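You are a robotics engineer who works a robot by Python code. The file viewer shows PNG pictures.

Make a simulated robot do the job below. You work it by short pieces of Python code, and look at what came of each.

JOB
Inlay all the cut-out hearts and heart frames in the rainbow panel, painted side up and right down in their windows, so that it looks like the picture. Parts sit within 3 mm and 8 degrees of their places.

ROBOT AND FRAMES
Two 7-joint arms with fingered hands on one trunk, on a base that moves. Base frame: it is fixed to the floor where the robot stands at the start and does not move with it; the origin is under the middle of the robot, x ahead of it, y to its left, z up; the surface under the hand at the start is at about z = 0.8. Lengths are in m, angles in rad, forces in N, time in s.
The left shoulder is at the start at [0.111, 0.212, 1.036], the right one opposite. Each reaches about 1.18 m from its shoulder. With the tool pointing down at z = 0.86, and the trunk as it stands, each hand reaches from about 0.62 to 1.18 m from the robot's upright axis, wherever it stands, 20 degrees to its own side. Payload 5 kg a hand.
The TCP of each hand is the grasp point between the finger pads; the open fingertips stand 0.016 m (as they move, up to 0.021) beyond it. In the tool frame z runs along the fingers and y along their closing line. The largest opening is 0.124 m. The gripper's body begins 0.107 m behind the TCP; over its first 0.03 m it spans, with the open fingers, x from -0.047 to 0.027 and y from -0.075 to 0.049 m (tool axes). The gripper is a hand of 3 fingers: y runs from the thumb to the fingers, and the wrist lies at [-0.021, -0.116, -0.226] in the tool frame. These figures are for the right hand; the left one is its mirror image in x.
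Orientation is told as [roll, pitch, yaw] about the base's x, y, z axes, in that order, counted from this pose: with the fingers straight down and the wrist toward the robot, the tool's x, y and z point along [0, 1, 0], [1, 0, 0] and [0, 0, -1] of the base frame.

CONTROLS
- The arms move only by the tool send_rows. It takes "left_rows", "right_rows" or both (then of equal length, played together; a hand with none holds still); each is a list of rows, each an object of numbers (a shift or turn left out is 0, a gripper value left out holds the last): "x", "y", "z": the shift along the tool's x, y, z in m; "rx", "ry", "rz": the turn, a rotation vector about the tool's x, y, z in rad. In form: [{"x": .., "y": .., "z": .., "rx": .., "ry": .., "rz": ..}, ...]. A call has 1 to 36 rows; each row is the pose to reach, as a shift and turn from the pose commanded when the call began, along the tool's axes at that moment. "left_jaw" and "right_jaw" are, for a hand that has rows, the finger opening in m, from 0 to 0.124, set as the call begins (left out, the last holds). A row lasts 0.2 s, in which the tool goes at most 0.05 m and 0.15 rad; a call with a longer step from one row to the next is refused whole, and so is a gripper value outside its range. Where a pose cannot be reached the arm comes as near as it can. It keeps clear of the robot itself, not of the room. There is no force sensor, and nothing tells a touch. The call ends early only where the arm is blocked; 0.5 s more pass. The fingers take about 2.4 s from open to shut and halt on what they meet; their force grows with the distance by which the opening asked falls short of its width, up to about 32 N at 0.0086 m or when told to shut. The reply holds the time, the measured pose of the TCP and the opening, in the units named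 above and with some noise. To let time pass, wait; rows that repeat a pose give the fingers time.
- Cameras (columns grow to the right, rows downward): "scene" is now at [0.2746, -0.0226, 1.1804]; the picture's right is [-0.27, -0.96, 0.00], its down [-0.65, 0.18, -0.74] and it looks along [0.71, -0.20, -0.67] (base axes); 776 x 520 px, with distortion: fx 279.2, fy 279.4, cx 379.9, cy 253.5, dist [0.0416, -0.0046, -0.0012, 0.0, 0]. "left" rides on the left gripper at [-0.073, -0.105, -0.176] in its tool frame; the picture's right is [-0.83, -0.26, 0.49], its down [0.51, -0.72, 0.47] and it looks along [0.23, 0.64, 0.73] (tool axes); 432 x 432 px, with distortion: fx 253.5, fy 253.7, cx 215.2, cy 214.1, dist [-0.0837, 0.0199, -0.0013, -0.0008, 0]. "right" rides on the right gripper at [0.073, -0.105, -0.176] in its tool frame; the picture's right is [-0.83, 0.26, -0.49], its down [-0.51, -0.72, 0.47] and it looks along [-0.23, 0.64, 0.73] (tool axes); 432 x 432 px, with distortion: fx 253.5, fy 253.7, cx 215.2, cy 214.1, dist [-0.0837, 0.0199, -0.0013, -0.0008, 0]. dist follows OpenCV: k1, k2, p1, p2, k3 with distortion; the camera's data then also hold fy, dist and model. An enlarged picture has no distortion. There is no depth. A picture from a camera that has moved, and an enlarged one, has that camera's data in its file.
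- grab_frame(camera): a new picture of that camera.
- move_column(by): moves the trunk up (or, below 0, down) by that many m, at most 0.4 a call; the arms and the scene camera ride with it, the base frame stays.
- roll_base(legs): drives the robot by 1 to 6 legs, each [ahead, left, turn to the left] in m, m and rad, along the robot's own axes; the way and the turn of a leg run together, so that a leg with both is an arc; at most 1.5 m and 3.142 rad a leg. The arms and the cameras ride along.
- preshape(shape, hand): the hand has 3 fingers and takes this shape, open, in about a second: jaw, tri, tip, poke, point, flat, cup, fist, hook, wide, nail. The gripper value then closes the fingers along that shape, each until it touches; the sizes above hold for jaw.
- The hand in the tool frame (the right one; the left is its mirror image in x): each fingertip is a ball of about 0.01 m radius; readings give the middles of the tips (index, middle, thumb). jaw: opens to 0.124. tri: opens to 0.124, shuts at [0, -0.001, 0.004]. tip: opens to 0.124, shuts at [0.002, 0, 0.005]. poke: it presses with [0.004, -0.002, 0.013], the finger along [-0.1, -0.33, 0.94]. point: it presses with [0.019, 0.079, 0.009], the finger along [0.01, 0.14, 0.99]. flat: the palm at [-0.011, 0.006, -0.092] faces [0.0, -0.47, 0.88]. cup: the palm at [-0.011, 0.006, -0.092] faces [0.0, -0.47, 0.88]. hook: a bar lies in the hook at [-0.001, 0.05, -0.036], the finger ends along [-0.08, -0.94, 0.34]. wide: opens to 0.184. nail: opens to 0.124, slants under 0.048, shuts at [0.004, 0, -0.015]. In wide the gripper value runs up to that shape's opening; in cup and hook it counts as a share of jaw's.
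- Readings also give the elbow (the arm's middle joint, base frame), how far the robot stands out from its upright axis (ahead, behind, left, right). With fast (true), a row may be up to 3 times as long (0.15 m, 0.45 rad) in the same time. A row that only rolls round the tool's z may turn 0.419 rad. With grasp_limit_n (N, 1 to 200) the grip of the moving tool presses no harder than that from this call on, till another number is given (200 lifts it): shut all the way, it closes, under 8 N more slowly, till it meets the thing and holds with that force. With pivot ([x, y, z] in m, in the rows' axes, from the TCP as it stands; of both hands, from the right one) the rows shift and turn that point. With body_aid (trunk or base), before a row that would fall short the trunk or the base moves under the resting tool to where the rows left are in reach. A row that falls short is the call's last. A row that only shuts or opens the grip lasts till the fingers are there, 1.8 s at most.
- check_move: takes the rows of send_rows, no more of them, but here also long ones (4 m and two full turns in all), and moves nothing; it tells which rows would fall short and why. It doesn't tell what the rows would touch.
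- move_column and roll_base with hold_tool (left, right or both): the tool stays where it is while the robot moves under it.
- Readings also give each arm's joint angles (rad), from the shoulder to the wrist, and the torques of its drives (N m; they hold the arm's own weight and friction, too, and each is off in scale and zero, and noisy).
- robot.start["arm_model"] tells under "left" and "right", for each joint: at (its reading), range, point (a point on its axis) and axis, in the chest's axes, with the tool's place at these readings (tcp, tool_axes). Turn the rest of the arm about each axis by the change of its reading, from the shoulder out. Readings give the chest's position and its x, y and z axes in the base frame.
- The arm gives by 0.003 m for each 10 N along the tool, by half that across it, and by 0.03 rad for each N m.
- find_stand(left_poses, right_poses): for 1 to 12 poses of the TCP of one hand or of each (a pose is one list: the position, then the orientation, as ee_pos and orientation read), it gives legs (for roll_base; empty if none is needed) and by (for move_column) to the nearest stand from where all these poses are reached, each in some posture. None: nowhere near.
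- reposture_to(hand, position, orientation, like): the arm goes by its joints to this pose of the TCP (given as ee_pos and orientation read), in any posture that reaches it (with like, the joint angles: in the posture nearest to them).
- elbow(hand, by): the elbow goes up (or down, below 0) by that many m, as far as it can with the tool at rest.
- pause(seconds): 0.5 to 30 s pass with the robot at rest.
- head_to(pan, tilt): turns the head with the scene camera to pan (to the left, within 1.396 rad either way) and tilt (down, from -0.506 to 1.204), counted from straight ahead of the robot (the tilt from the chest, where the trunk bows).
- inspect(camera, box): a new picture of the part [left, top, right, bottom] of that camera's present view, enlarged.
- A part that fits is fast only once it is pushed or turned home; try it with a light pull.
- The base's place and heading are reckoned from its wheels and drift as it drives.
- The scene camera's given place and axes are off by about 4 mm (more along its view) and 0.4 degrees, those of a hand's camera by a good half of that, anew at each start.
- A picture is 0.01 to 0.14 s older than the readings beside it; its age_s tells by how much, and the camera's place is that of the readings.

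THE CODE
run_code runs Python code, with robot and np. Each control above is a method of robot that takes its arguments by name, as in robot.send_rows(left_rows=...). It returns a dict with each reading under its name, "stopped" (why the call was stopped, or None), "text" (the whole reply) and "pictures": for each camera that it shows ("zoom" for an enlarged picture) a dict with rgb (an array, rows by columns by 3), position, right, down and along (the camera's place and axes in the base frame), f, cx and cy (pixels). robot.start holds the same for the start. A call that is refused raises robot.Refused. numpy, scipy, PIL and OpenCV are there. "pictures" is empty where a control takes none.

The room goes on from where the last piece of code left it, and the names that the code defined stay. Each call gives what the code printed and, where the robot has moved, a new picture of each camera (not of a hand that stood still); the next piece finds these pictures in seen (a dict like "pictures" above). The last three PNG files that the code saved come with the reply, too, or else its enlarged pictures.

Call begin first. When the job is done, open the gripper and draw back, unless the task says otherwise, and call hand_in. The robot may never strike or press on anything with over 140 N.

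Request:
begin()

```text
The code runs in /workdir/runs/start0.
time_s: 0.0
left_ee_pos: [0.7335, 0.3418, 1.1203]
left_orientation: [0.001, 0.002, 0.0]
left_grip_width: 0.1238
left_shape: jaw
left_fingertips: [[-0.0085, 0.0712, 0.0041], [0.0161, 0.0712, 0.005], [0.0005, -0.0723, 0.0021]]
left_joint angles: [2.016, 0.85, -0.483, 1.845, 1.105, -2.011, 0.585]
left_joint torques: [49.22, 8.09, 12.98, 1.41, -0.43, 0.79, 0.21]
left_elbow: [0.435, 0.5606, 0.9915]
right_ee_pos: [0.7267, -0.297, 1.055]
right_orientation: [0.001, 0.0, 0.001]
right_grip_width: 0.1235
right_shape: jaw
right_fingertips: [[0.0087, 0.0708, 0.0039], [-0.0158, 0.072, 0.0047], [0.0004, -0.0723, 0.0021]]
right_joint angles: [2.016, 0.951, -0.689, 1.976, -1.967, 1.84, -2.389]
right_joint torques: [34.38, 3.97, 14.14, -2.0, -0.51, -0.96, 0.19]
right_elbow: [0.4072, -0.588, 0.9959]
trunk travel left (down, up): [-0.225, 0.338]
robot x, y, heading: [-0.0024, -0.0028, -0.001]
stands out: [0.83, 0.302, 0.657, 0.685]
chest position: [0.0941, -0.0, 1.0481]
chest axes: [[0.7808, 0.0, -0.6248], [0.0, 1.0, 0.0], [0.6248, 0.0, 0.7808]]
head pan, tilt: [-0.272, 0.738]
at 0 s; pictures: scene, right, left
```

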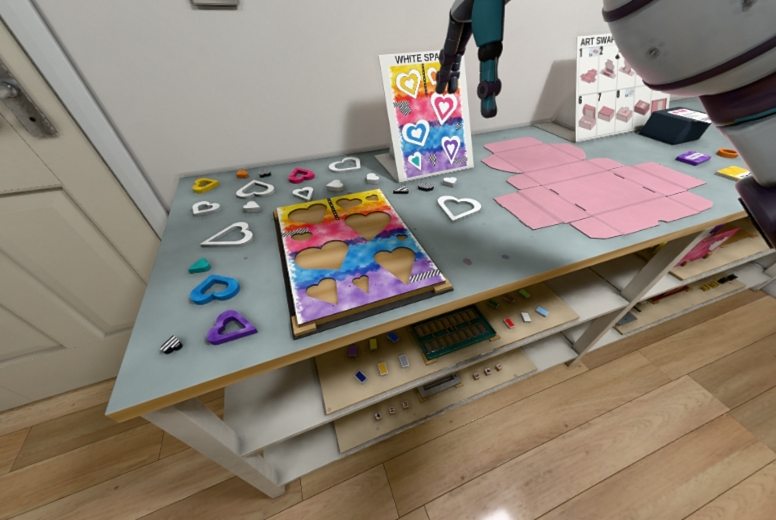

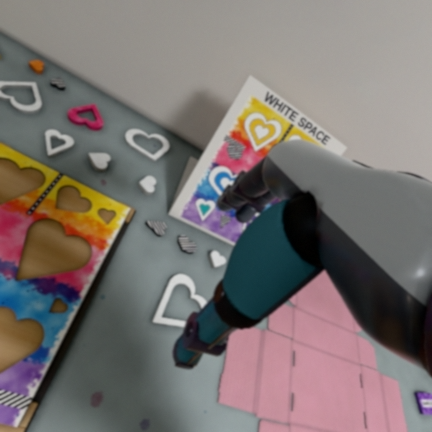

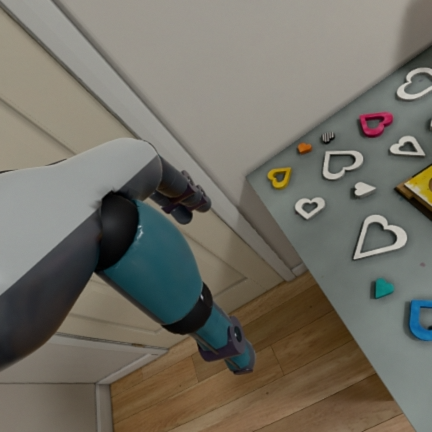

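```python
import os, json, time
from PIL import Image
print(robot.start.keys())
print(robot.start['arm_model'])
for k,v in robot.start['pictures'].items():
    print(k,{a:b for a,b in v.items() if a!='rgb'})
def save(name,rgb,scale=1):
    im=Image.fromarray(np.asarray(rgb).astype(np.uint8))
    if scale!=1: im=im.resize((int(im.width*scale),int(im.height*scale)),Image.LANCZOS)
    im.save(name)
r=robot.inspect(camera='scene',box=[360,40,500,190])
print(r['text'])
z=r['pictures']['zoom']; print({a:b for a,b in z.items() if a!='rgb'}, z['rgb'].shape)
save('a.png',z['rgb'])
r=robot.inspect(camera='scene',box=[150,140,330,370]); save('b.png',r['pictures']['zoom']['rgb'])
r=robot.inspect(camera='scene',box=[260,140,500,350]); save('c.png',r['pictures']['zoom']['rgb'])
```

```text
dict_keys(['stopped', 'text', 'time_s', 'left_ee_pos', 'left_orientation', 'left_grip_width', 'left_shape', 'left_fingertips', 'left_joint angles', 'left_joint torques', 'left_elbow', 'right_ee_pos', 'right_orientation', 'right_grip_width', 'right_shape', 'right_fingertips', 'right_joint angles', 'right_joint torques', 'right_elbow', 'trunk travel left (down, up)', 'robot x, y, heading', 'stands out', 'chest position', 'chest axes', 'head pan, tilt', 'pictures', 'arm_model'])
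{'left': {'at': [2.01638, 0.85032, -0.48381, 1.84551, 1.10514, -2.0101, 0.58434], 'range': [[-1.15192, 2.96706], [-0.40143, 2.56563], [-2.56563, 2.56563], [0.03491, 2.51327], [-2.86234, 2.86234], [-2.00713, 2.00713], [-3.00197, 3.00197]], 'point': [[0.02, 0.1279, 0.0], [0.02, 0.2117, 0.0], [0.1054, 0.3196, 0.0408], [0.3024, 0.5602, 0.1701], [0.2905, 0.5127, 0.3074], [0.2229, 0.3628, 0.5587], [0.2762, 0.3628, 0.5451]], 'axis': [[0.0, -1.0, 0.0], [-0.431, 0.0, 0.9023], [-0.5953, -0.7515, -0.2844], [0.8008, -0.584, -0.133], [0.2251, 0.4992, -0.8367], [-0.1364, -0.8341, -0.5344], [-0.9689, -0.0001, 0.2475]], 'slides': [False, False, False, False, False, False, False], 'tcp': [0.4542, 0.3414, 0.455], 'tool_axes': [[-0.0001, 1.0, 0.0], [0.7808, 0.0001, 0.6248], [0.6248, 0.0, -0.7808]]}, 'right': {'at': [2.01638, 0.95138, -0.68853, 1.97501, -1.96611, 1.83923, -2.38901], 'range': [[-1.15192, 2.96706], [-0.40143, 2.56563], [-2.56563, 2.56563], [0.03491, 2.51327], [-2.86234, 2.86234], [-2.00713, 2.00713], [-3.00197, 3.00197]], 'point': [[0.02, -0.128, 0.0], [0.02, -0.2117, 0.0], [0.0952, -0.3286, 0.0359], [0.2755, -0.588, 0.1528], [0.2829, -0.5165, 0.2796], [0.258, -0.3185, 0.504], [0.3113, -0.3185, 0.4904]], 'axis': [[0.0, -1.0, 0.0], [0.431, 0.0, -0.9023], [0.5239, -0.8142, 0.2503], [-0.8412, -0.4484, 0.3024], [-0.0829, 0.6594, 0.7472], [-0.1692, 0.7296, -0.6626], [0.9689, 0.0, -0.2475]], 'slides': [False, False, False, False, False, False, False], 'tcp': [0.4893, -0.2971, 0.4002], 'tool_axes': [[-0.0001, 1.0, -0.0005], [0.7807, 0.0004, 0.6249], [0.6249, -0.0003, -0.7807]]}}
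scene {'position': array([ 0.2746, -0.0226,  1.1804]), 'right': array([-0.2683, -0.9633,  0.    ]), 'down': array([-0.6486,  0.1807, -0.7394]), 'along': array([ 0.7122, -0.1984, -0.6733]), 'f': 279.2, 'cx': 379.9, 'cy': 253.5, 'fy': 279.4, 'dist': array([ 0.0416, -0.0046, -0.0012,  0.    ,  0.    ]), 'model': 'radial', 'age_s': 0.033}
right {'position': array([ 0.6207, -0.2226,  1.2304]), 'right': array([ 0.2613, -0.8301,  0.4928]), 'down': array([-0.7222, -0.5068, -0.4707]), 'along': array([ 0.6405, -0.2329, -0.7318]), 'f': 253.5, 'cx': 215.2, 'cy': 214.1, 'fy': 253.7, 'dist': array([-0.0837,  0.0199, -0.0013, -0.0008,  0.    ]), 'model': 'radial', 'age_s': 0.051}
left {'position': array([0.6283, 0.2687, 1.295 ]), 'right': array([-0.2616, -0.8302, -0.4922]), 'down': array([-0.7215,  0.5069, -0.4717]), 'along': array([ 0.6411,  0.2317, -0.7316]), 'f': 253.5, 'cx': 215.2, 'cy': 214.1, 'fy': 253.7, 'dist': array([-0.0837,  0.0199, -0.0013, -0.0008,  0.    ]), 'model': 'radial', 'age_s': 0.033}
3.57 times; it has an f, cx and cy of its own
{'position': array([ 0.2746, -0.0226,  1.1804]), 'right': array([-0.2683, -0.9633,  0.    ]), 'down': array([-0.6486,  0.1807, -0.7394]), 'along': array([ 0.7122, -0.1984, -0.6733]), 'f': 996.9, 'cx': 211.1, 'cy': 743.6, 'age_s': 0.033} (519, 776, 3)
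at 0 s; pictures: a.png, b.png, c.png
```

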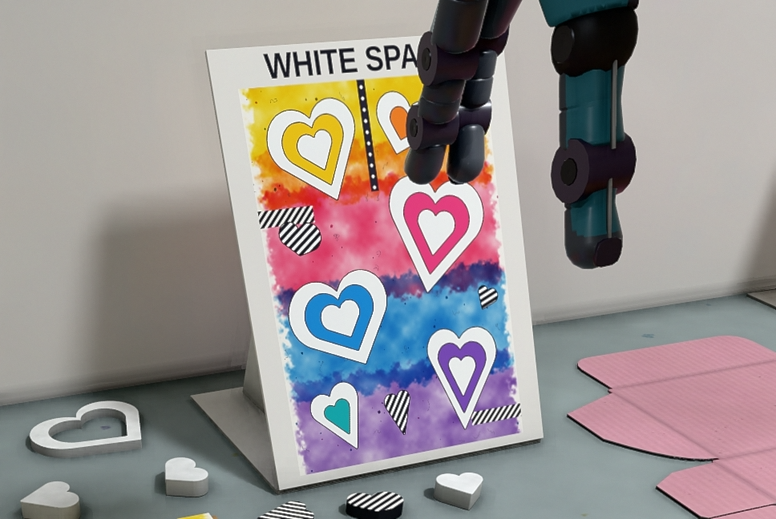

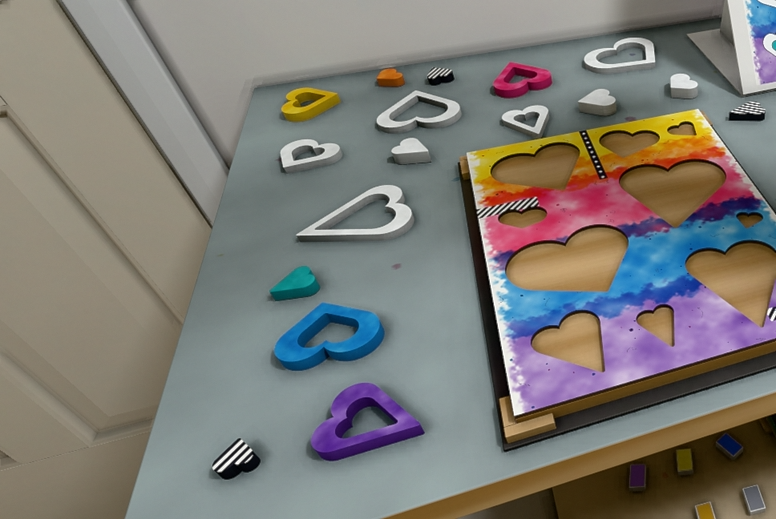

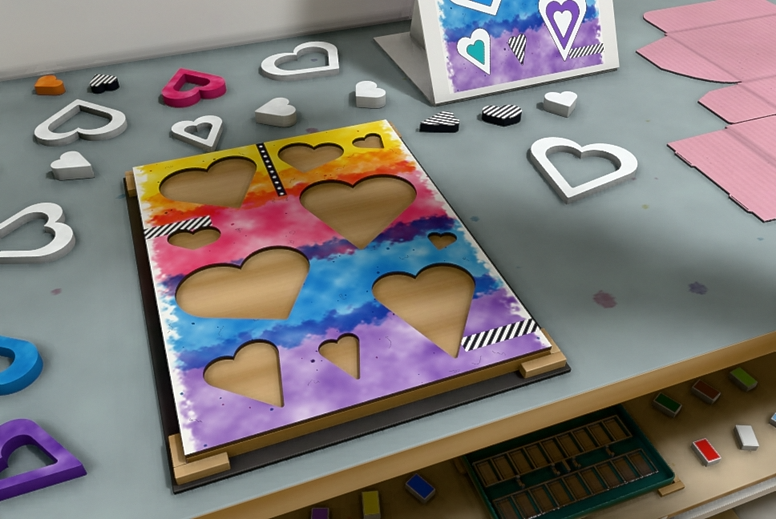

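```python
import cv2
from scipy.spatial.transform import Rotation as Rot
print(os.getcwd())
def camR(c): return np.stack([c['right'],c['down'],c['along']],axis=1)
def orthon(R):
    u,s,vt=np.linalg.svd(R); return u@vt
def proj(c,P):
    P=np.asarray(P,float); sh=P.shape[:-1]
    q=(P.reshape(-1,3)-c['position'])@orthon(camR(c))
    x=q[:,0]/q[:,2]; y=q[:,1]/q[:,2]
    if 'dist' in c:
        k1,k2,p1,p2,k3=c['dist']; r2=x*x+y*y
        m=1+k1*r2+k2*r2*r2+k3*r2**3
        x,y=x*m+2*p1*x*y+p2*(r2+2*x*x), y*m+p1*(r2+2*y*y)+2*p2*x*y
    uv=np.stack([c['f']*x+c['cx'],c.get('fy',c['f'])*y+c['cy']],-1)
    uv[q[:,2]<=0]=-1e4
    return uv.reshape(*sh,2)
def rays(c,uv):
    uv=np.asarray(uv,float).reshape(-1,2)
    K=np.array([[c['f'],0,c['cx']],[0,c.get('fy',c['f']),c['cy']],[0,0,1]])
    n=cv2.undistortPoints(uv.reshape(-1,1,2),K,np.asarray(c.get('dist',np.zeros(5)),float)).reshape(-1,2)
    d=np.c_[n,np.ones(len(n))]@orthon(camR(c)).T
    return d/np.linalg.norm(d,axis=1,keepdims=True)
def back(c,uv,z):
    d=rays(c,uv); t=(z-c['position'][2])/d[:,2]
    return c['position']+d*t[:,None]
def topdown(c,x0,x1,y0,y1,z,res=0.001):
    xs=np.arange(x1,x0,-res); ys=np.arange(y1,y0,-res)
    X,Y=np.meshgrid(xs,ys,indexing='ij')
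    uv=proj(c,np.stack([X,Y,np.full_like(X,z)],-1)).astype(np.float32)
    return cv2.remap(np.asarray(c['rgb']),uv[...,0],uv[...,1],cv2.INTER_CUBIC)
def grid(im,x1,y1,res,step=0.05):
    im=im.copy(); H,W=im.shape[:2]
    for x in np.arange(np.floor(x1/step)*step,x1-H*res,-step):
        r=int(round((x1-x)/res)); cv2.line(im,(0,r),(12,r),(255,0,0),1); cv2.putText(im,'%.2f'%x,(14,r+4),0,0.4,(255,0,0),1)
    for y in np.arange(np.floor(y1/step)*step,y1-W*res,-step):
        cc=int(round((y1-y)/res)); cv2.line(im,(cc,0),(cc,12),(255,0,0),1); cv2.putText(im,'%.2f'%y,(cc-18,24),0,0.4,(255,0,0),1)
    return im
r=robot.inspect(camera='scene',box=[90,130,510,420]); z=r['pictures']['zoom']
im=topdown(z,0.35,1.1,-0.5,0.4,0.8,0.001)
save('a.png',grid(im,1.1,0.4,0.001))
```

```text
/workdir/runs/start0
at 0 s; pictures: a.png
```

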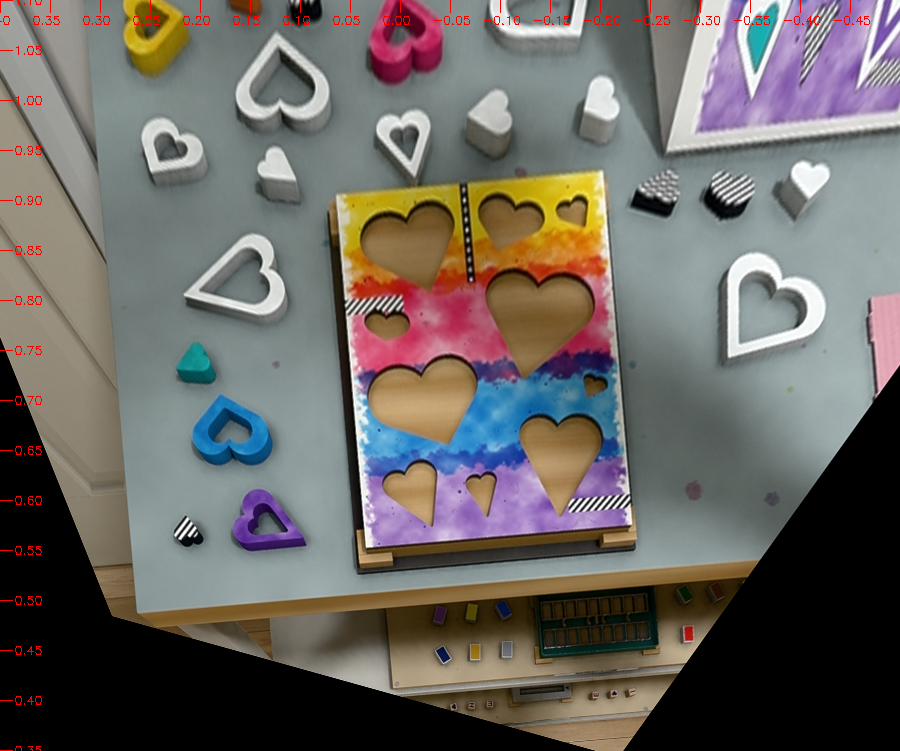

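```python
r=robot.grab_frame(camera='right'); print(r.keys()); print(r['text'])
for i in range(6):
    r=robot.pause(seconds=0.5); print(r['right_ee_pos'],r['right_orientation'],r['left_ee_pos'],r['left_orientation'],r['robot x, y, heading'],r['chest position'], r['right_joint angles'])
print(r['text'])
r=robot.check_move(right_rows=[{'x':0.1,'y':0,'z':0.1}]); print(r)
r=robot.inspect(camera='right',box=[150,60,350,260]); save('a.png',r['pictures']['zoom']['rgb']); print({a:b for a,b in r['pictures']['zoom'].items() if a!='rgb'},r['pictures']['zoom']['rgb'].shape)
r=robot.inspect(camera='right',box=[0,120,200,320]); save('b.png',r['pictures']['zoom']['rgb'])
print(os.cpu_count())
```

```text
dict_keys(['stopped', 'text', 'taken', 'pictures'])
taken
[0.7267, -0.297, 1.0551] [0.001, 0.0, 0.001] [0.7334, 0.3418, 1.1204] [0.001, 0.002, 0.0] [-0.0024, -0.0028, -0.001] [0.0941, -0.0, 1.0481] [2.016, 0.951, -0.689, 1.976, -1.965, 1.84, -2.389]
[0.7267, -0.297, 1.055] [0.001, 0.0, 0.001] [0.7335, 0.3418, 1.1203] [0.001, 0.002, 0.0] [-0.0024, -0.0028, -0.001] [0.0941, -0.0, 1.0481] [2.016, 0.951, -0.689, 1.976, -1.965, 1.84, -2.389]
[0.7267, -0.297, 1.055] [0.001, 0.0, 0.001] [0.7335, 0.3417, 1.1203] [0.001, 0.002, 0.0] [-0.0024, -0.0028, -0.001] [0.0941, -0.0, 1.0481] [2.016, 0.951, -0.688, 1.976, -1.965, 1.84, -2.389]
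[0.7267, -0.297, 1.055] [0.001, 0.0, 0.001] [0.7335, 0.3417, 1.1203] [0.001, 0.002, 0.0] [-0.0024, -0.0028, -0.001] [0.0941, -0.0, 1.0481] [2.016, 0.951, -0.689, 1.976, -1.965, 1.84, -2.389]
[0.7267, -0.297, 1.055] [0.001, 0.0, 0.001] [0.7335, 0.3417, 1.1203] [0.001, 0.002, 0.0] [-0.0024, -0.0028, -0.001] [0.0941, -0.0, 1.0481] [2.016, 0.951, -0.689, 1.976, -1.965, 1.84, -2.389]
[0.7267, -0.297, 1.055] [0.001, 0.0, 0.001] [0.7335, 0.3418, 1.1203] [0.001, 0.002, 0.0] [-0.0024, -0.0028, -0.001] [0.0941, -0.0, 1.0481] [2.016, 0.951, -0.689, 1.976, -1.965, 1.84, -2.389]
time_s: 3.1
left_ee_pos: [0.7335, 0.3418, 1.1203]
left_orientation: [0.001, 0.002, 0.0]
left_grip_width: 0.1238
left_shape: jaw
left_fingertips: [[-0.0085, 0.0712, 0.0041], [0.0161, 0.0712, 0.005], [0.0005, -0.0723, 0.0021]]
left_joint angles: [2.016, 0.85, -0.483, 1.845, 1.105, -2.011, 0.585]
left_joint torques: [48.9, 9.24, 12.98, 1.89, -0.39, 0.74, 0.16]
left_elbow: [0.435, 0.5606, 0.9915]
right_ee_pos: [0.7267, -0.297, 1.055]
right_orientation: [0.001, 0.0, 0.001]
right_grip_width: 0.1236
right_shape: jaw
right_fingertips: [[0.0087, 0.0708, 0.0039], [-0.0158, 0.072, 0.0047], [0.0004, -0.0723, 0.0021]]
right_joint angles: [2.016, 0.951, -0.689, 1.976, -1.965, 1.84, -2.389]
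right_joint torques: [34.71, 4.22, 14.13, -1.78, -0.54, -0.93, 0.14]
right_elbow: [0.4072, -0.588, 0.9959]
trunk travel left (down, up): [-0.225, 0.338]
robot x, y, heading: [-0.0024, -0.0028, -0.001]
stands out: [0.83, 0.302, 0.657, 0.685]
chest position: [0.0941, -0.0, 1.0481]
chest axes: [[0.7808, 0.0, -0.6248], [0.0, 1.0, 0.0], [0.6248, 0.0, 0.7808]]
head pan, tilt: [-0.272, 0.738]
{'stopped': None, 'text': 'every row is in reach\nright fingertips at the last pose, as now bent (base frame): [[0.798, -0.188, 0.951], [0.799, -0.213, 0.95], [0.655, -0.197, 0.953]]', 'every row is in reach': '', 'right fingertips at the last pose, as now bent (base frame)': [[0.798, -0.188, 0.951], [0.799, -0.213, 0.95], [0.655, -0.197, 0.953]], 'pictures': {}}
{'position': array([ 0.6207, -0.2226,  1.2304]), 'right': array([ 0.2613, -0.8301,  0.4928]), 'down': array([-0.7221, -0.5068, -0.4707]), 'along': array([ 0.6405, -0.2329, -0.7318]), 'f': 523.3, 'cx': 138.8, 'cy': 334.0, 'age_s': 0.031} (432, 432, 3)
2
at 3 s; pictures: scene, a.png, b.png
```

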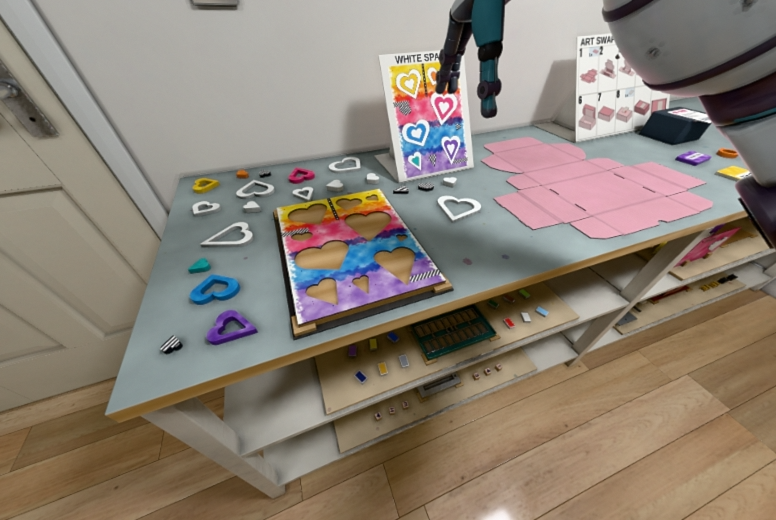

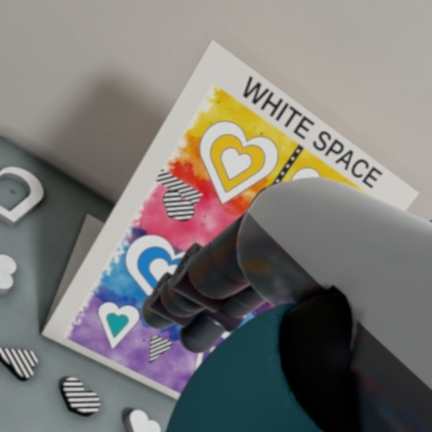

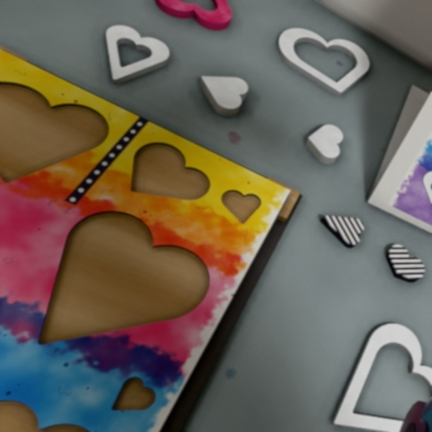

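```python
from scipy.optimize import least_squares
AM=robot.start['arm_model']
R0=np.array([[0,1,0],[1,0,0],[0,0,-1.]]).T
def rpy2R(o): return Rot.from_euler('xyz',o).as_matrix()@R0
def R2rpy(R): return Rot.from_matrix(R@R0.T).as_euler('xyz')
ST=dict(r) if False else robot.pause(seconds=0.5)
def chest(st=None):
    st=st or ST
    return np.array(st['chest position']),orthon(np.array(st['chest axes']).T)
def rodr(a,t):
    K=np.array([[0,-a[2],a[1]],[a[2],0,-a[0]],[-a[1],a[0],0]]); return np.eye(3)+np.sin(t)*K+(1-np.cos(t))*K@K
AMn={h:dict(at=np.array(AM[h]['at']),rng=np.array(AM[h]['range']),pt=np.array(AM[h]['point']),ax=np.array(AM[h]['axis'])/np.linalg.norm(AM[h]['axis'],axis=1,keepdims=True),tcp=np.array(AM[h]['tcp']),R=orthon(np.array(AM[h]['tool_axes']).T)) for h in ('left','right')}
def fk(h,q,ch=None,jac=False):
    m=AMn[h]; cp,cR=ch or chest()
    R=cR.copy(); p=cp.copy(); P=[];A=[]
    for i in range(7):
        P.append(R@m['pt'][i]+p); A.append(R@m['ax'][i])
        Ri=rodr(m['ax'][i],q[i]-m['at'][i])
        p=p+R@(m['pt'][i]-Ri@m['pt'][i]); R=R@Ri
    t=R@m['tcp']+p; Rt=R@m['R']
    if jac:
        P=np.array(P);A=np.array(A)
        J=np.r_[np.cross(A,t-P).T,A.T]
        return t,Rt,J,P
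    return t,Rt
def ik(h,p,R,q0,ch=None,it=60,marg=0.03):
    m=AMn[h]; lo=m['rng'][:,0]+marg; hi=m['rng'][:,1]-marg
    q=np.clip(np.array(q0,float),lo,hi)
    for k in range(it):
        t,Rt,J,P=fk(h,q,ch,True)
        e=np.r_[p-t,0.3*cv2.Rodrigues(R@Rt.T)[0].ravel()]
        if np.linalg.norm(e)<2e-4: return q,True
        J=J.copy(); J[3:]*=0.3
        free=np.ones(7,bool)
        for _ in range(3):
            Jf=J*free
            dq=Jf.T@np.linalg.solve(Jf@Jf.T+1e-4*np.eye(6),e)
            bad=((q<=lo+1e-9)&(dq<0))|((q>=hi-1e-9)&(dq>0))
            if not (bad&free).any(): break
            free&=~bad
        s=np.abs(dq).max()
        if s>0.3: dq*=0.3/s
        q=np.clip(q+dq,lo,hi)
    return q,False
for h in ('left','right'):
    t,R=fk(h,ST[h+'_joint angles']); print(t,R2rpy(R))
def yawrange(h,p,ch=None):
    q0,ok=ik(h,np.array(p),rpy2R([0,0,0]),ST[h+'_joint angles'],ch,it=150)
    if not ok: return None
    out=[]
    for s in (-1,1):
        q=q0; a=0
        while abs(a)<200:
            q2,ok=ik(h,np.array(p),rpy2R([0,0,np.radians(a+s*10)]),q,ch,it=40)
            if not ok: break
            q=q2; a+=s*10
        out.append(a)
    return out
t0=time.time()
for h in ('left','right'):
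    print(h)
    for x in (1.1,1.0,0.9,0.8,0.7,0.6):
        print(x,[yawrange(h,[x,y,0.82]) for y in (0.25,0.1,-0.05,-0.2,-0.4)])
print(time.time()-t0)
```

```text
[0.73299317 0.34157715 1.11953683] [-0.00079023  0.00075083  0.00114359]
[ 0.72568814 -0.29650973  1.05426577] [-0.0009234   0.00147271  0.00196118]
left
1.1 [[-30, 60], [-40, 50], [-30, 20], None, None]
1.0 [[-80, 110], [-90, 100], [-80, 70], [-70, 40], None]
0.9 [[-160, 150], [-160, 140], [-140, 120], [-110, 70], None]
0.8 [[-200, 130], [-200, 130], [-200, 120], [-180, 110], [-110, 10]]
0.7 [[-200, 110], [-200, 110], [-200, 110], [-200, 110], [-140, 20]]
0.6 [[-200, 90], [-200, 80], [-200, 80], [-200, 90], [-170, 20]]
right
1.1 [None, [0, 10], [-40, 10], [-60, 10], None]
1.0 [[-20, 30], [-60, 30], [-90, 30], [-110, 20], [-110, 10]]
0.9 [[-50, 50], [-110, 40], [-140, 40], [-160, 30], [-160, 10]]
0.8 [[-80, 60], [-200, 50], [-200, 50], [-200, 40], [-200, 20]]
0.7 [[-200, 70], [-200, 60], [-200, 50], [-200, 40], [-200, 20]]
0.6 [[-200, 80], [-200, 70], [-200, 60], [-200, 50], [-200, 20]]
5.494739770889282
at 4 s; pictures: scene
```

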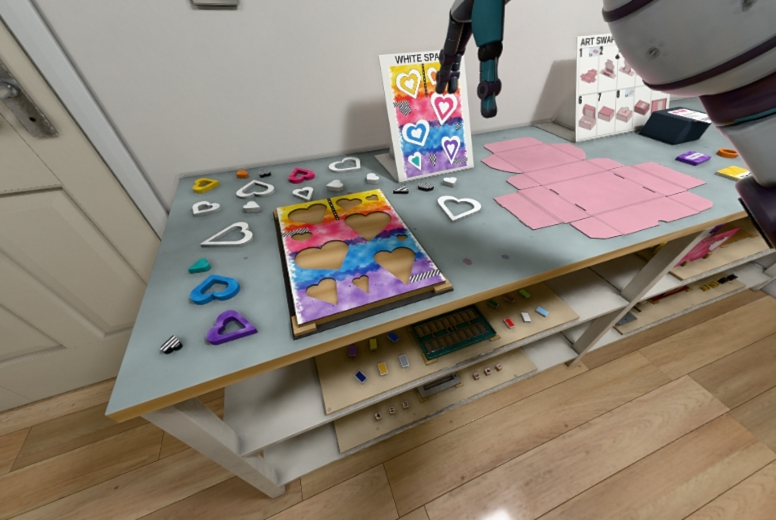

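```python
import pickle
def upd(r):
    global ST
    if 'left_ee_pos' in r: ST=r
    return r
def meas(h,st=None):
    st=st or ST
    return np.array(st[h+'_ee_pos']),rpy2R(st[h+'_orientation'])
CMD={h:meas(h) for h in ('left','right')}
def mkrows(h,poses):
    p0,Rc=CMD[h]; rows=[]
    for p,R in poses:
        d=Rc.T@(np.asarray(p)-p0); w=Rot.from_matrix(Rc.T@R).as_rotvec()
        rows.append(dict(x=float(d[0]),y=float(d[1]),z=float(d[2]),rx=float(w[0]),ry=float(w[1]),rz=float(w[2])))
    return rows
def interp(a,b,v=0.03,w=0.1,ease=True,nmin=1):
    (p0,Ra),(p1,Rb)=a,b
    p1=np.asarray(p1,float)
    rv=Rot.from_matrix(Rb@Ra.T).as_rotvec()
    n=max(np.linalg.norm(p1-p0)/v,np.linalg.norm(rv)/w)
    if ease and n>2:
        N=int(np.ceil(n))+2; wts=np.ones(N); wts[0]=wts[-1]=0.3; wts[1]=min(wts[1],0.7); wts[-2]=min(wts[-2],0.7)
        s=np.cumsum(wts)/wts.sum()
    else:
        N=max(nmin,int(np.ceil(n))); s=np.arange(1,N+1)/N
    return [(p0+(p1-p0)*t,Rot.from_rotvec(rv*t).as_matrix()@Ra) for t in s]
def send(h,poses,jaw=None,quiet=False,**kw):
    r=None
    for i in range(0,len(poses),24):
        ch=poses[i:i+24]
        a={h+'_rows':mkrows(h,ch)}
        if jaw is not None and i==0: a[h+'_jaw']=float(jaw)
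        r=upd(robot.send_rows(**a,**kw))
        CMD[h]=(np.array(ch[-1][0],float),ch[-1][1])
        pm,Rm=meas(h)
        extra=[l for l in r['text'].split('\n') if l.split(':')[0] not in KNOWN]
        if r['stopped'] or extra:
            print('STOP',r['stopped'],extra)
        if r['stopped'] or np.linalg.norm(pm-CMD[h][0])>0.02:
            print('  resync; meas',pm,'cmd',CMD[h][0]); CMD[h]=(pm,Rm); raise RuntimeError('move stopped')
    return r
KNOWN=set(l.split(':')[0] for l in ST['text'].split('\n'))
def chk(h,poses):
    if len(poses)>36: poses=[poses[int(round(i))] for i in np.linspace(0,len(poses)-1,36)]
    r=robot.check_move(**{h+'_rows':mkrows(h,poses)})
    return ('every row is in reach' in r['text']),r['text']
def Ry(yaw,pitch=0,roll=0): return rpy2R(np.radians([roll,pitch,yaw]))
def goto(h,p,R=None,jaw=None,v=0.03,w=0.1,check=True,**kw):
    R=CMD[h][1] if R is None else R
    ps=interp(CMD[h],(np.array(p,float),R),v,w)
    if check:
        ok,t=chk(h,ps)
        if not ok: raise RuntimeError('unreachable: '+t)
    return send(h,ps,jaw,**kw)
def rep(h):
    p,R=meas(h); pc,Rc=CMD[h]
    print(h,'p',p.round(4),'rpy',np.degrees(R2rpy(R)).round(1),'err mm',((p-pc)*1000).round(1),'deg',np.degrees(Rot.from_matrix(R@Rc.T).as_rotvec()).round(2),'w',ST[h+'_grip_width'],'q',ST[h+'_joint angles'],'chest',ST['chest position'])
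SHOTS=[]
def shot(cam,box=None,tag=''):
    r=robot.inspect(camera=cam,box=[int(b) for b in box]) if box is not None else robot.grab_frame(camera=cam)
    c=dict(r['pictures']['zoom' if box is not None else cam]); c['cam']=cam; c['tag']=tag; c['st']={k:v for k,v in ST.items() if k not in('pictures','text')}
    SHOTS.append(c); return c
goto('right',[0.68,-0.50,1.03],Ry(0)); rep('right')
r=goto('left',[0.68,0.05,1.0],Ry(0)); rep('left'); print(r['pictures'].keys())
```

```text
STOP None ["right joints allow a turn about the tool's z of: [0.873, -0.175]"]
right p [ 0.6794 -0.4998  1.0304] rpy [0.1 0.  0.1] err mm [-0.6  0.2  0.4] deg [0.06 0.   0.11] w 0.1236 q [1.843, 1.384, -0.614, 1.908, -1.751, 1.546, -2.702] chest [0.094, -0.0001, 1.0481]
STOP None ["left joints allow a turn about the tool's z of: [4.014, -1.92]"]
left p [0.6804 0.0507 0.9996] rpy [0.2 0.1 0. ] err mm [ 0.4  0.7 -0.4] deg [ 0.17  0.11 -0.  ] w 0.1238 q [2.3, 0.667, -1.175, 2.124, 1.178, -1.805, 1.318] chest [0.0958, -0.0003, 1.0472]
dict_keys([])
at 9 s; pictures: scene, right, left
```

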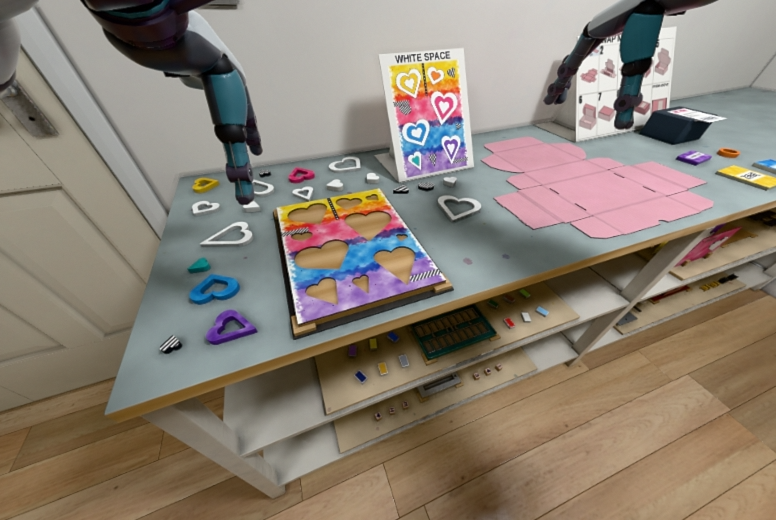

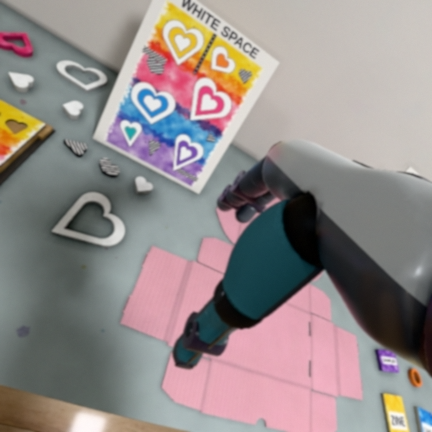

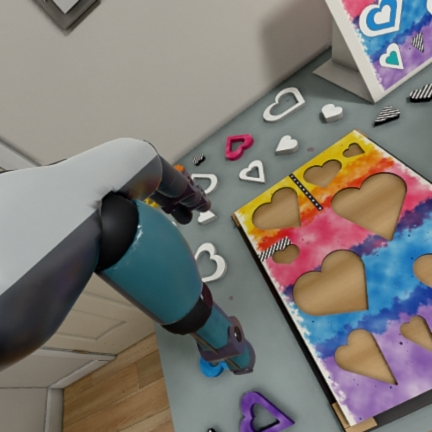

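```python
KNOWN|={"right joints allow a turn about the tool's z of","left joints allow a turn about the tool's z of"}
c=shot('scene',[370,45,485,185],'card'); 
save('a.png',c['rgb'],1.5)
c=shot('left',[232,125,432,325]); save('b.png',c['rgb'],2)
c=shot('left',[310,310,390,390]); save('c.png',c['rgb'],2)
```

```text
at 9 s; pictures: a.png, b.png, c.png
```

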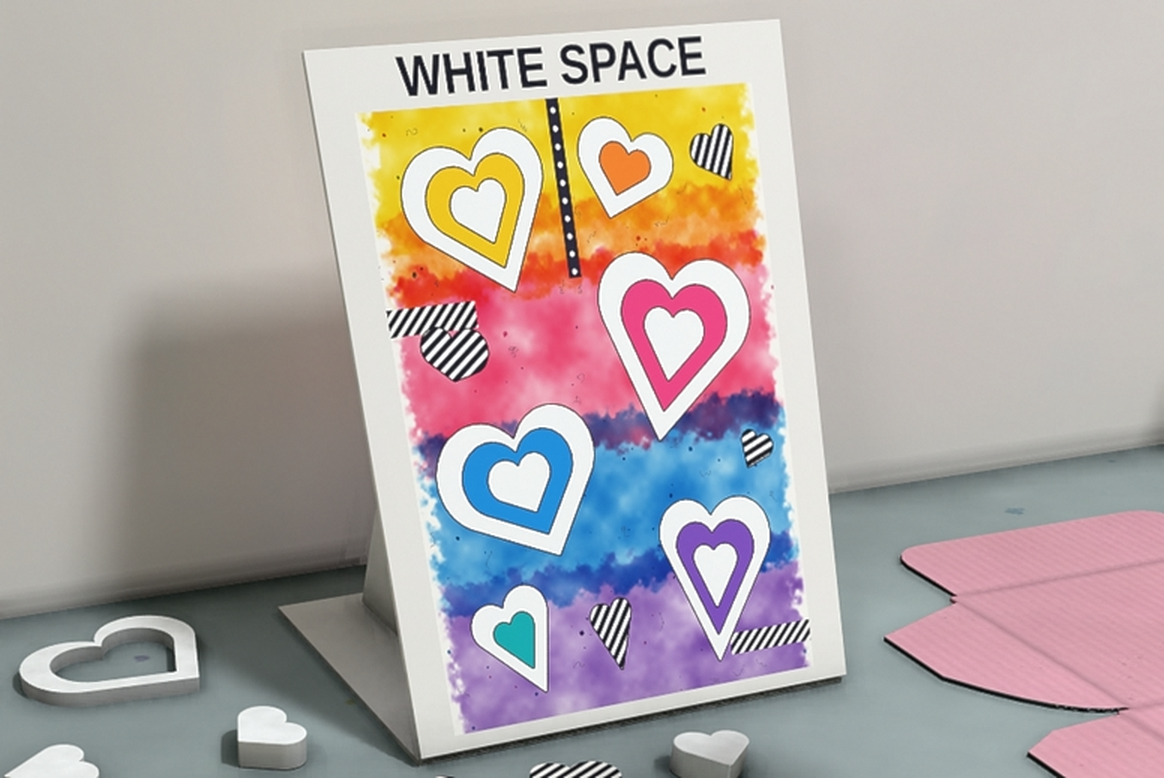

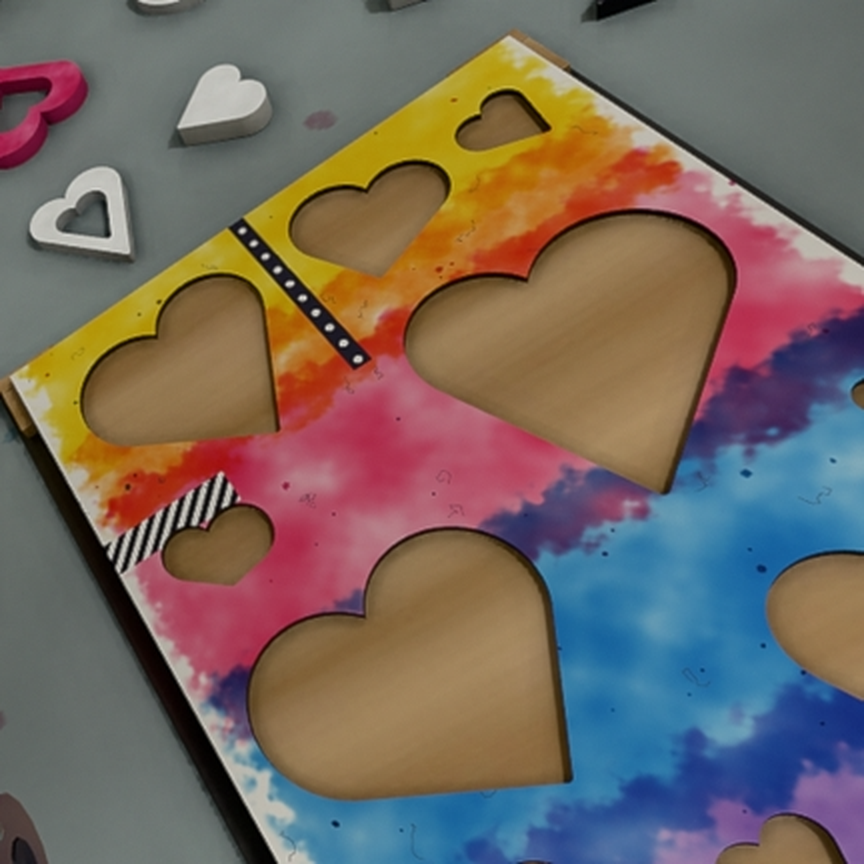

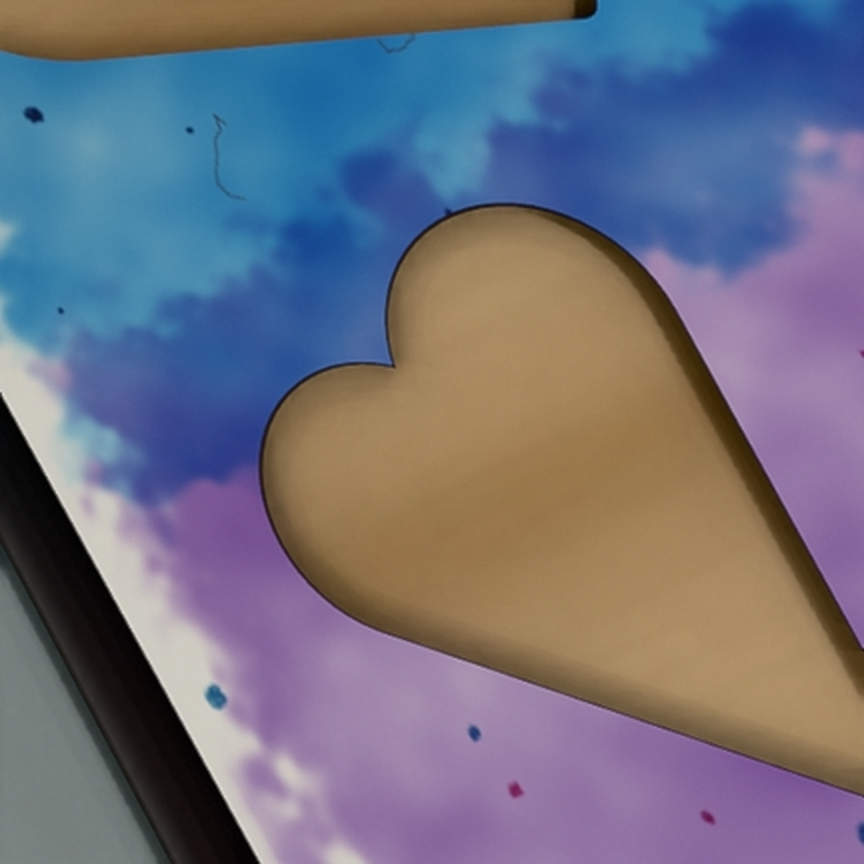

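```python
def mosaic(cam,box,tile,tag=''):
    l,t,r_,b=box; nx=int(np.ceil((r_-l)/tile)); ny=int(np.ceil((b-t)/(tile if cam!='scene' else tile*520/776)))
    ts=[]
    for j in range(ny):
        for i in range(nx):
            bx=[l+(r_-l)*i/nx,t+(b-t)*j/ny,l+(r_-l)*(i+1)/nx,t+(b-t)*(j+1)/ny]
            z=robot.inspect(camera=cam,box=[int(round(v)) for v in bx])['pictures']['zoom']; ts.append(z)
    f=np.median([z['f'] for z in ts])
    x0=min(-z['cx']/z['f'] for z in ts); x1=max((z['rgb'].shape[1]-z['cx'])/z['f'] for z in ts)
    y0=min(-z['cy']/z['f'] for z in ts); y1=max((z['rgb'].shape[0]-z['cy'])/z['f'] for z in ts)
    W=int((x1-x0)*f);H=int((y1-y0)*f); cx=-x0*f; cy=-y0*f
    acc=np.zeros((H,W,3),np.float32); wt=np.zeros((H,W),np.float32)
    for z in ts:
        s=f/z['f']; M=np.array([[s,0,cx-s*z['cx']],[0,s,cy-s*z['cy']]])
        h_,w_=z['rgb'].shape[:2]
        w=np.minimum(np.minimum(np.arange(w_),np.arange(w_)[::-1])[None,:],np.minimum(np.arange(h_),np.arange(h_)[::-1])[:,None]).clip(0,12).astype(np.float32)+0.01
        ww=cv2.warpAffine(w,M,(W,H)); acc+=cv2.warpAffine(z['rgb'].astype(np.float32),M,(W,H),flags=cv2.INTER_CUBIC,borderMode=cv2.BORDER_REPLICATE)*ww[...,None]; wt+=ww
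    c=dict(rgb=(acc/np.maximum(wt,1e-6)[...,None]).clip(0,255).astype(np.uint8),f=f,cx=cx,cy=cy,cam=cam,tag=tag)
    for k in ('position','right','down','along'): c[k]=np.mean([z[k] for z in ts],axis=0)
    c['st']={k:v for k,v in ST.items() if k not in('pictures','text')}
    return c
def settle(t=0.5): return upd(robot.pause(seconds=t))
CAL=[]
t0=time.time()
goto('left',[0.72,0.05,0.95],Ry(0)); settle(); rep('left')
c=mosaic('left',[144,0,432,432],144); CAL.append(c); print(time.time()-t0,c['rgb'].shape,c['f'])
save('a.png',c['rgb'])
p,R=meas('left'); print(R.T@(c['position']-p), R.T@camR(c))
```

```text
left p [0.7203 0.0502 0.9502] rpy [ 0.1  0.1 -0. ] err mm [0.3 0.2 0.2] deg [ 0.06  0.11 -0.  ] w 0.1238 q [2.234, 0.67, -1.23, 2.07, 1.08, -1.719, 1.274] chest [0.0955, -0.0002, 1.0467]
4.763984680175781 (1291, 864, 3) 691.6
[-0.07302457 -0.10455099 -0.17546436] [[-0.83039251  0.5071274   0.23096917]
 [-0.26151468 -0.72055676  0.64216272]
 [ 0.49209387  0.47284942  0.73094847]]
at 11 s; pictures: scene, left, a.png
```

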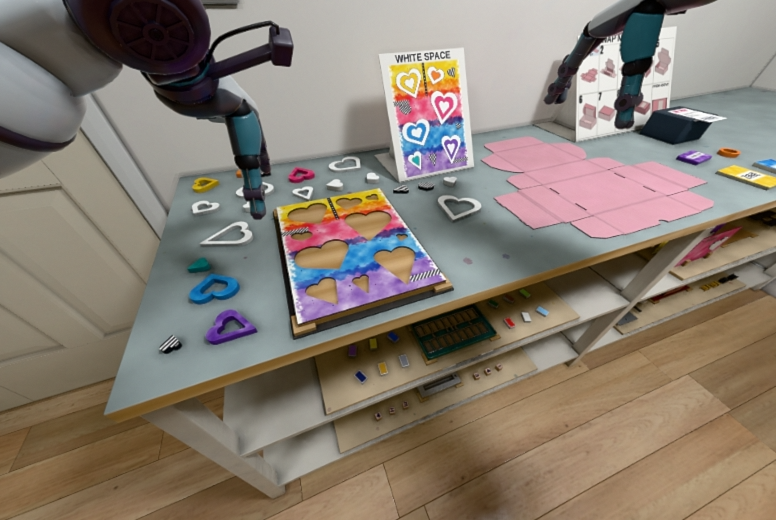

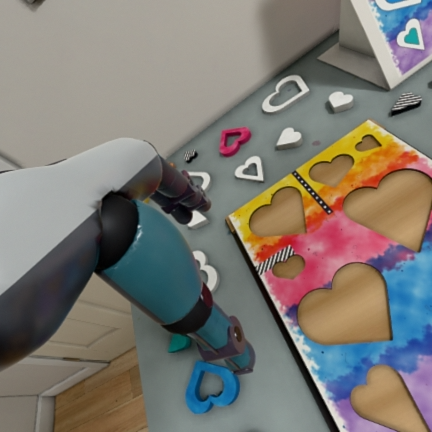

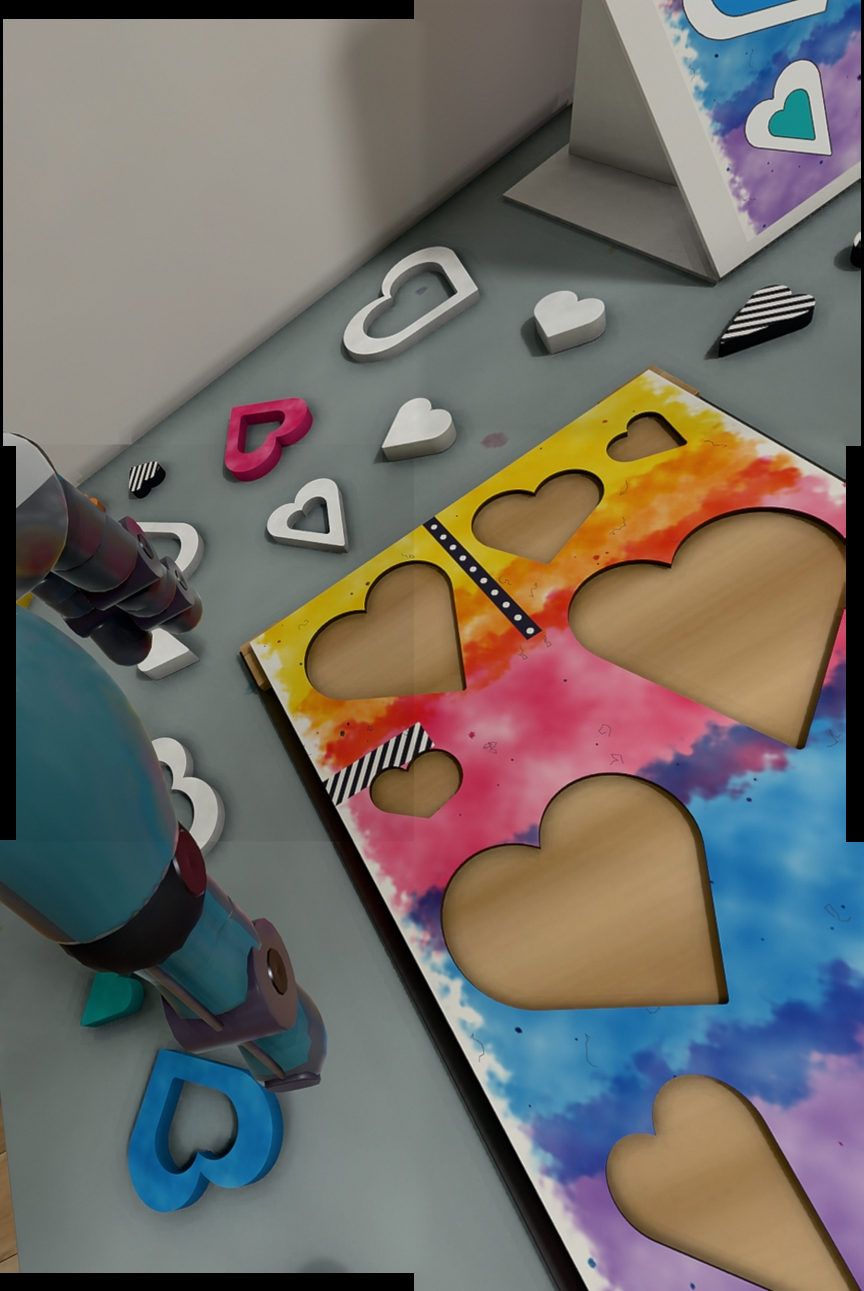

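```python
def viewpose(P,yaw,z,pitch=0,roll=0,uv=(0.45,0.26)):
    R=Ry(yaw,pitch,roll)
    d=R@(np.array([0.231,0.642,0.731])+uv[0]*np.array([-0.830,-0.2615,0.492])+uv[1]*np.array([0.507,-0.7206,0.473]))
    off=R@np.array([-0.073,-0.1046,-0.1755])
    cz=z+off[2]; t=(P[2]-cz)/d[2]
    return np.array(P)-d*t-off,R
PC=np.array([0.73,-0.08,0.815])
for yaw,z,pi,ro,P in [(0,0.98,0,0,PC),(40,0.97,0,0,PC),(80,0.96,0,0,PC+[0.03,0,0]),(40,0.93,12,0,PC+[0.05,0,0]),(0,0.93,0,15,PC+[0.05,0,0]),(-45,0.97,0,0,PC),(-90,0.96,0,0,PC+[0.02,0,0]),(-45,0.93,10,-10,PC)]:
    p,R=viewpose(P,yaw,z,pi,ro)
    try:
        goto('left',p,R)
    except RuntimeError as e:
        print(yaw,e); continue
    settle(); rep('left')
    CAL.append(mosaic('left',[200,100,432,432],120))
def sheet(ims,n,w):
    ims=[cv2.resize(i,(w,int(i.shape[0]*w/i.shape[1])),interpolation=cv2.INTER_AREA) for i in ims]; h=max(i.shape[0] for i in ims)
    S=np.zeros((h*((len(ims)+n-1)//n),w*n,3),np.uint8)
    for k,i in enumerate(ims): S[(k//n)*h:(k//n)*h+i.shape[0],(k%n)*w:(k%n+1)*w]=i
    return S
save('a.png',sheet([c['rgb'] for c in CAL[1:]],4,350))
```

```text
left p [ 0.7281 -0.0038  0.9808] rpy [ 0.1  0.1 -0. ] err mm [ 0.2 -0.2  0.8] deg [ 0.06  0.11 -0.  ] w 0.1238 q [2.281, 0.546, -1.239, 1.984, 1.093, -1.756, 1.306] chest [0.0934, 0.0, 1.052]
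left p [ 0.6828 -0.0217  0.9699] rpy [ 0.   0.1 40. ] err mm [ 1.  -0.8 -0.1] deg [-0.04  0.04 -0.01] w 0.1238 q [2.667, 0.389, -1.665, 1.955, 1.433, -1.88, 2.164] chest [0.0959, -0.0008, 1.046]
left p [ 0.686  -0.0628  0.9606] rpy [-0.1  0.1 79.9] err mm [ 0.3 -0.1  0.6] deg [-0.13 -0.09 -0.07] w 0.1238 q [2.772, 0.147, -1.866, 1.658, 1.847, -1.944, 2.752] chest [0.0963, 0.0007, 1.0487]
left p [7.596e-01 5.000e-04 9.303e-01] rpy [-0.3 12.  40. ] err mm [ 0.3 -1.2  0.3] deg [-0.2  -0.2   0.11] w 0.1238 q [2.679, 0.433, -1.831, 1.751, 1.541, -1.604, 1.962] chest [0.094, 0.0005, 1.0498]
left p [ 0.7988 -0.0313  0.9316] rpy [15.   0.1  0.1] err mm [0.1 1.1 1.6] deg [-0.05  0.06  0.06] w 0.1238 q [2.663, 0.351, -1.829, 1.738, 1.251, -1.487, 1.306] chest [0.095, -0.0014, 1.0476]
left p [ 0.7859 -0.0277  0.9697] rpy [  0.2  -0.1 -44.7] err mm [ 1.2 -0.9 -0.3] deg [ 0.04 -0.2   0.25] w 0.1238 q [2.529, 0.611, -1.616, 1.756, 1.569, -1.045, 0.428] chest [0.0944, 0.0, 1.0511]
left p [ 0.8272 -0.085   0.9608] rpy [  0.1  -0.2 -90. ] err mm [ 1.  -0.8  0.8] deg [-0.23 -0.06 -0.01] w 0.1238 q [2.347, 0.386, -1.417, 1.312, 2.002, -1.253, -0.654] chest [0.0946, 0.0, 1.0507]
left p [ 0.8191 -0.0301  0.9307] rpy [-10.1   9.6 -45.2] err mm [-0.2  0.5  0.7] deg [-0.32 -0.21 -0.19] w 0.1238 q [2.461, 0.51, -1.632, 1.492, 1.812, -1.131, 0.255] chest [0.0943, 0.0, 1.0516]
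at 33 s; pictures: scene, left, a.png
```

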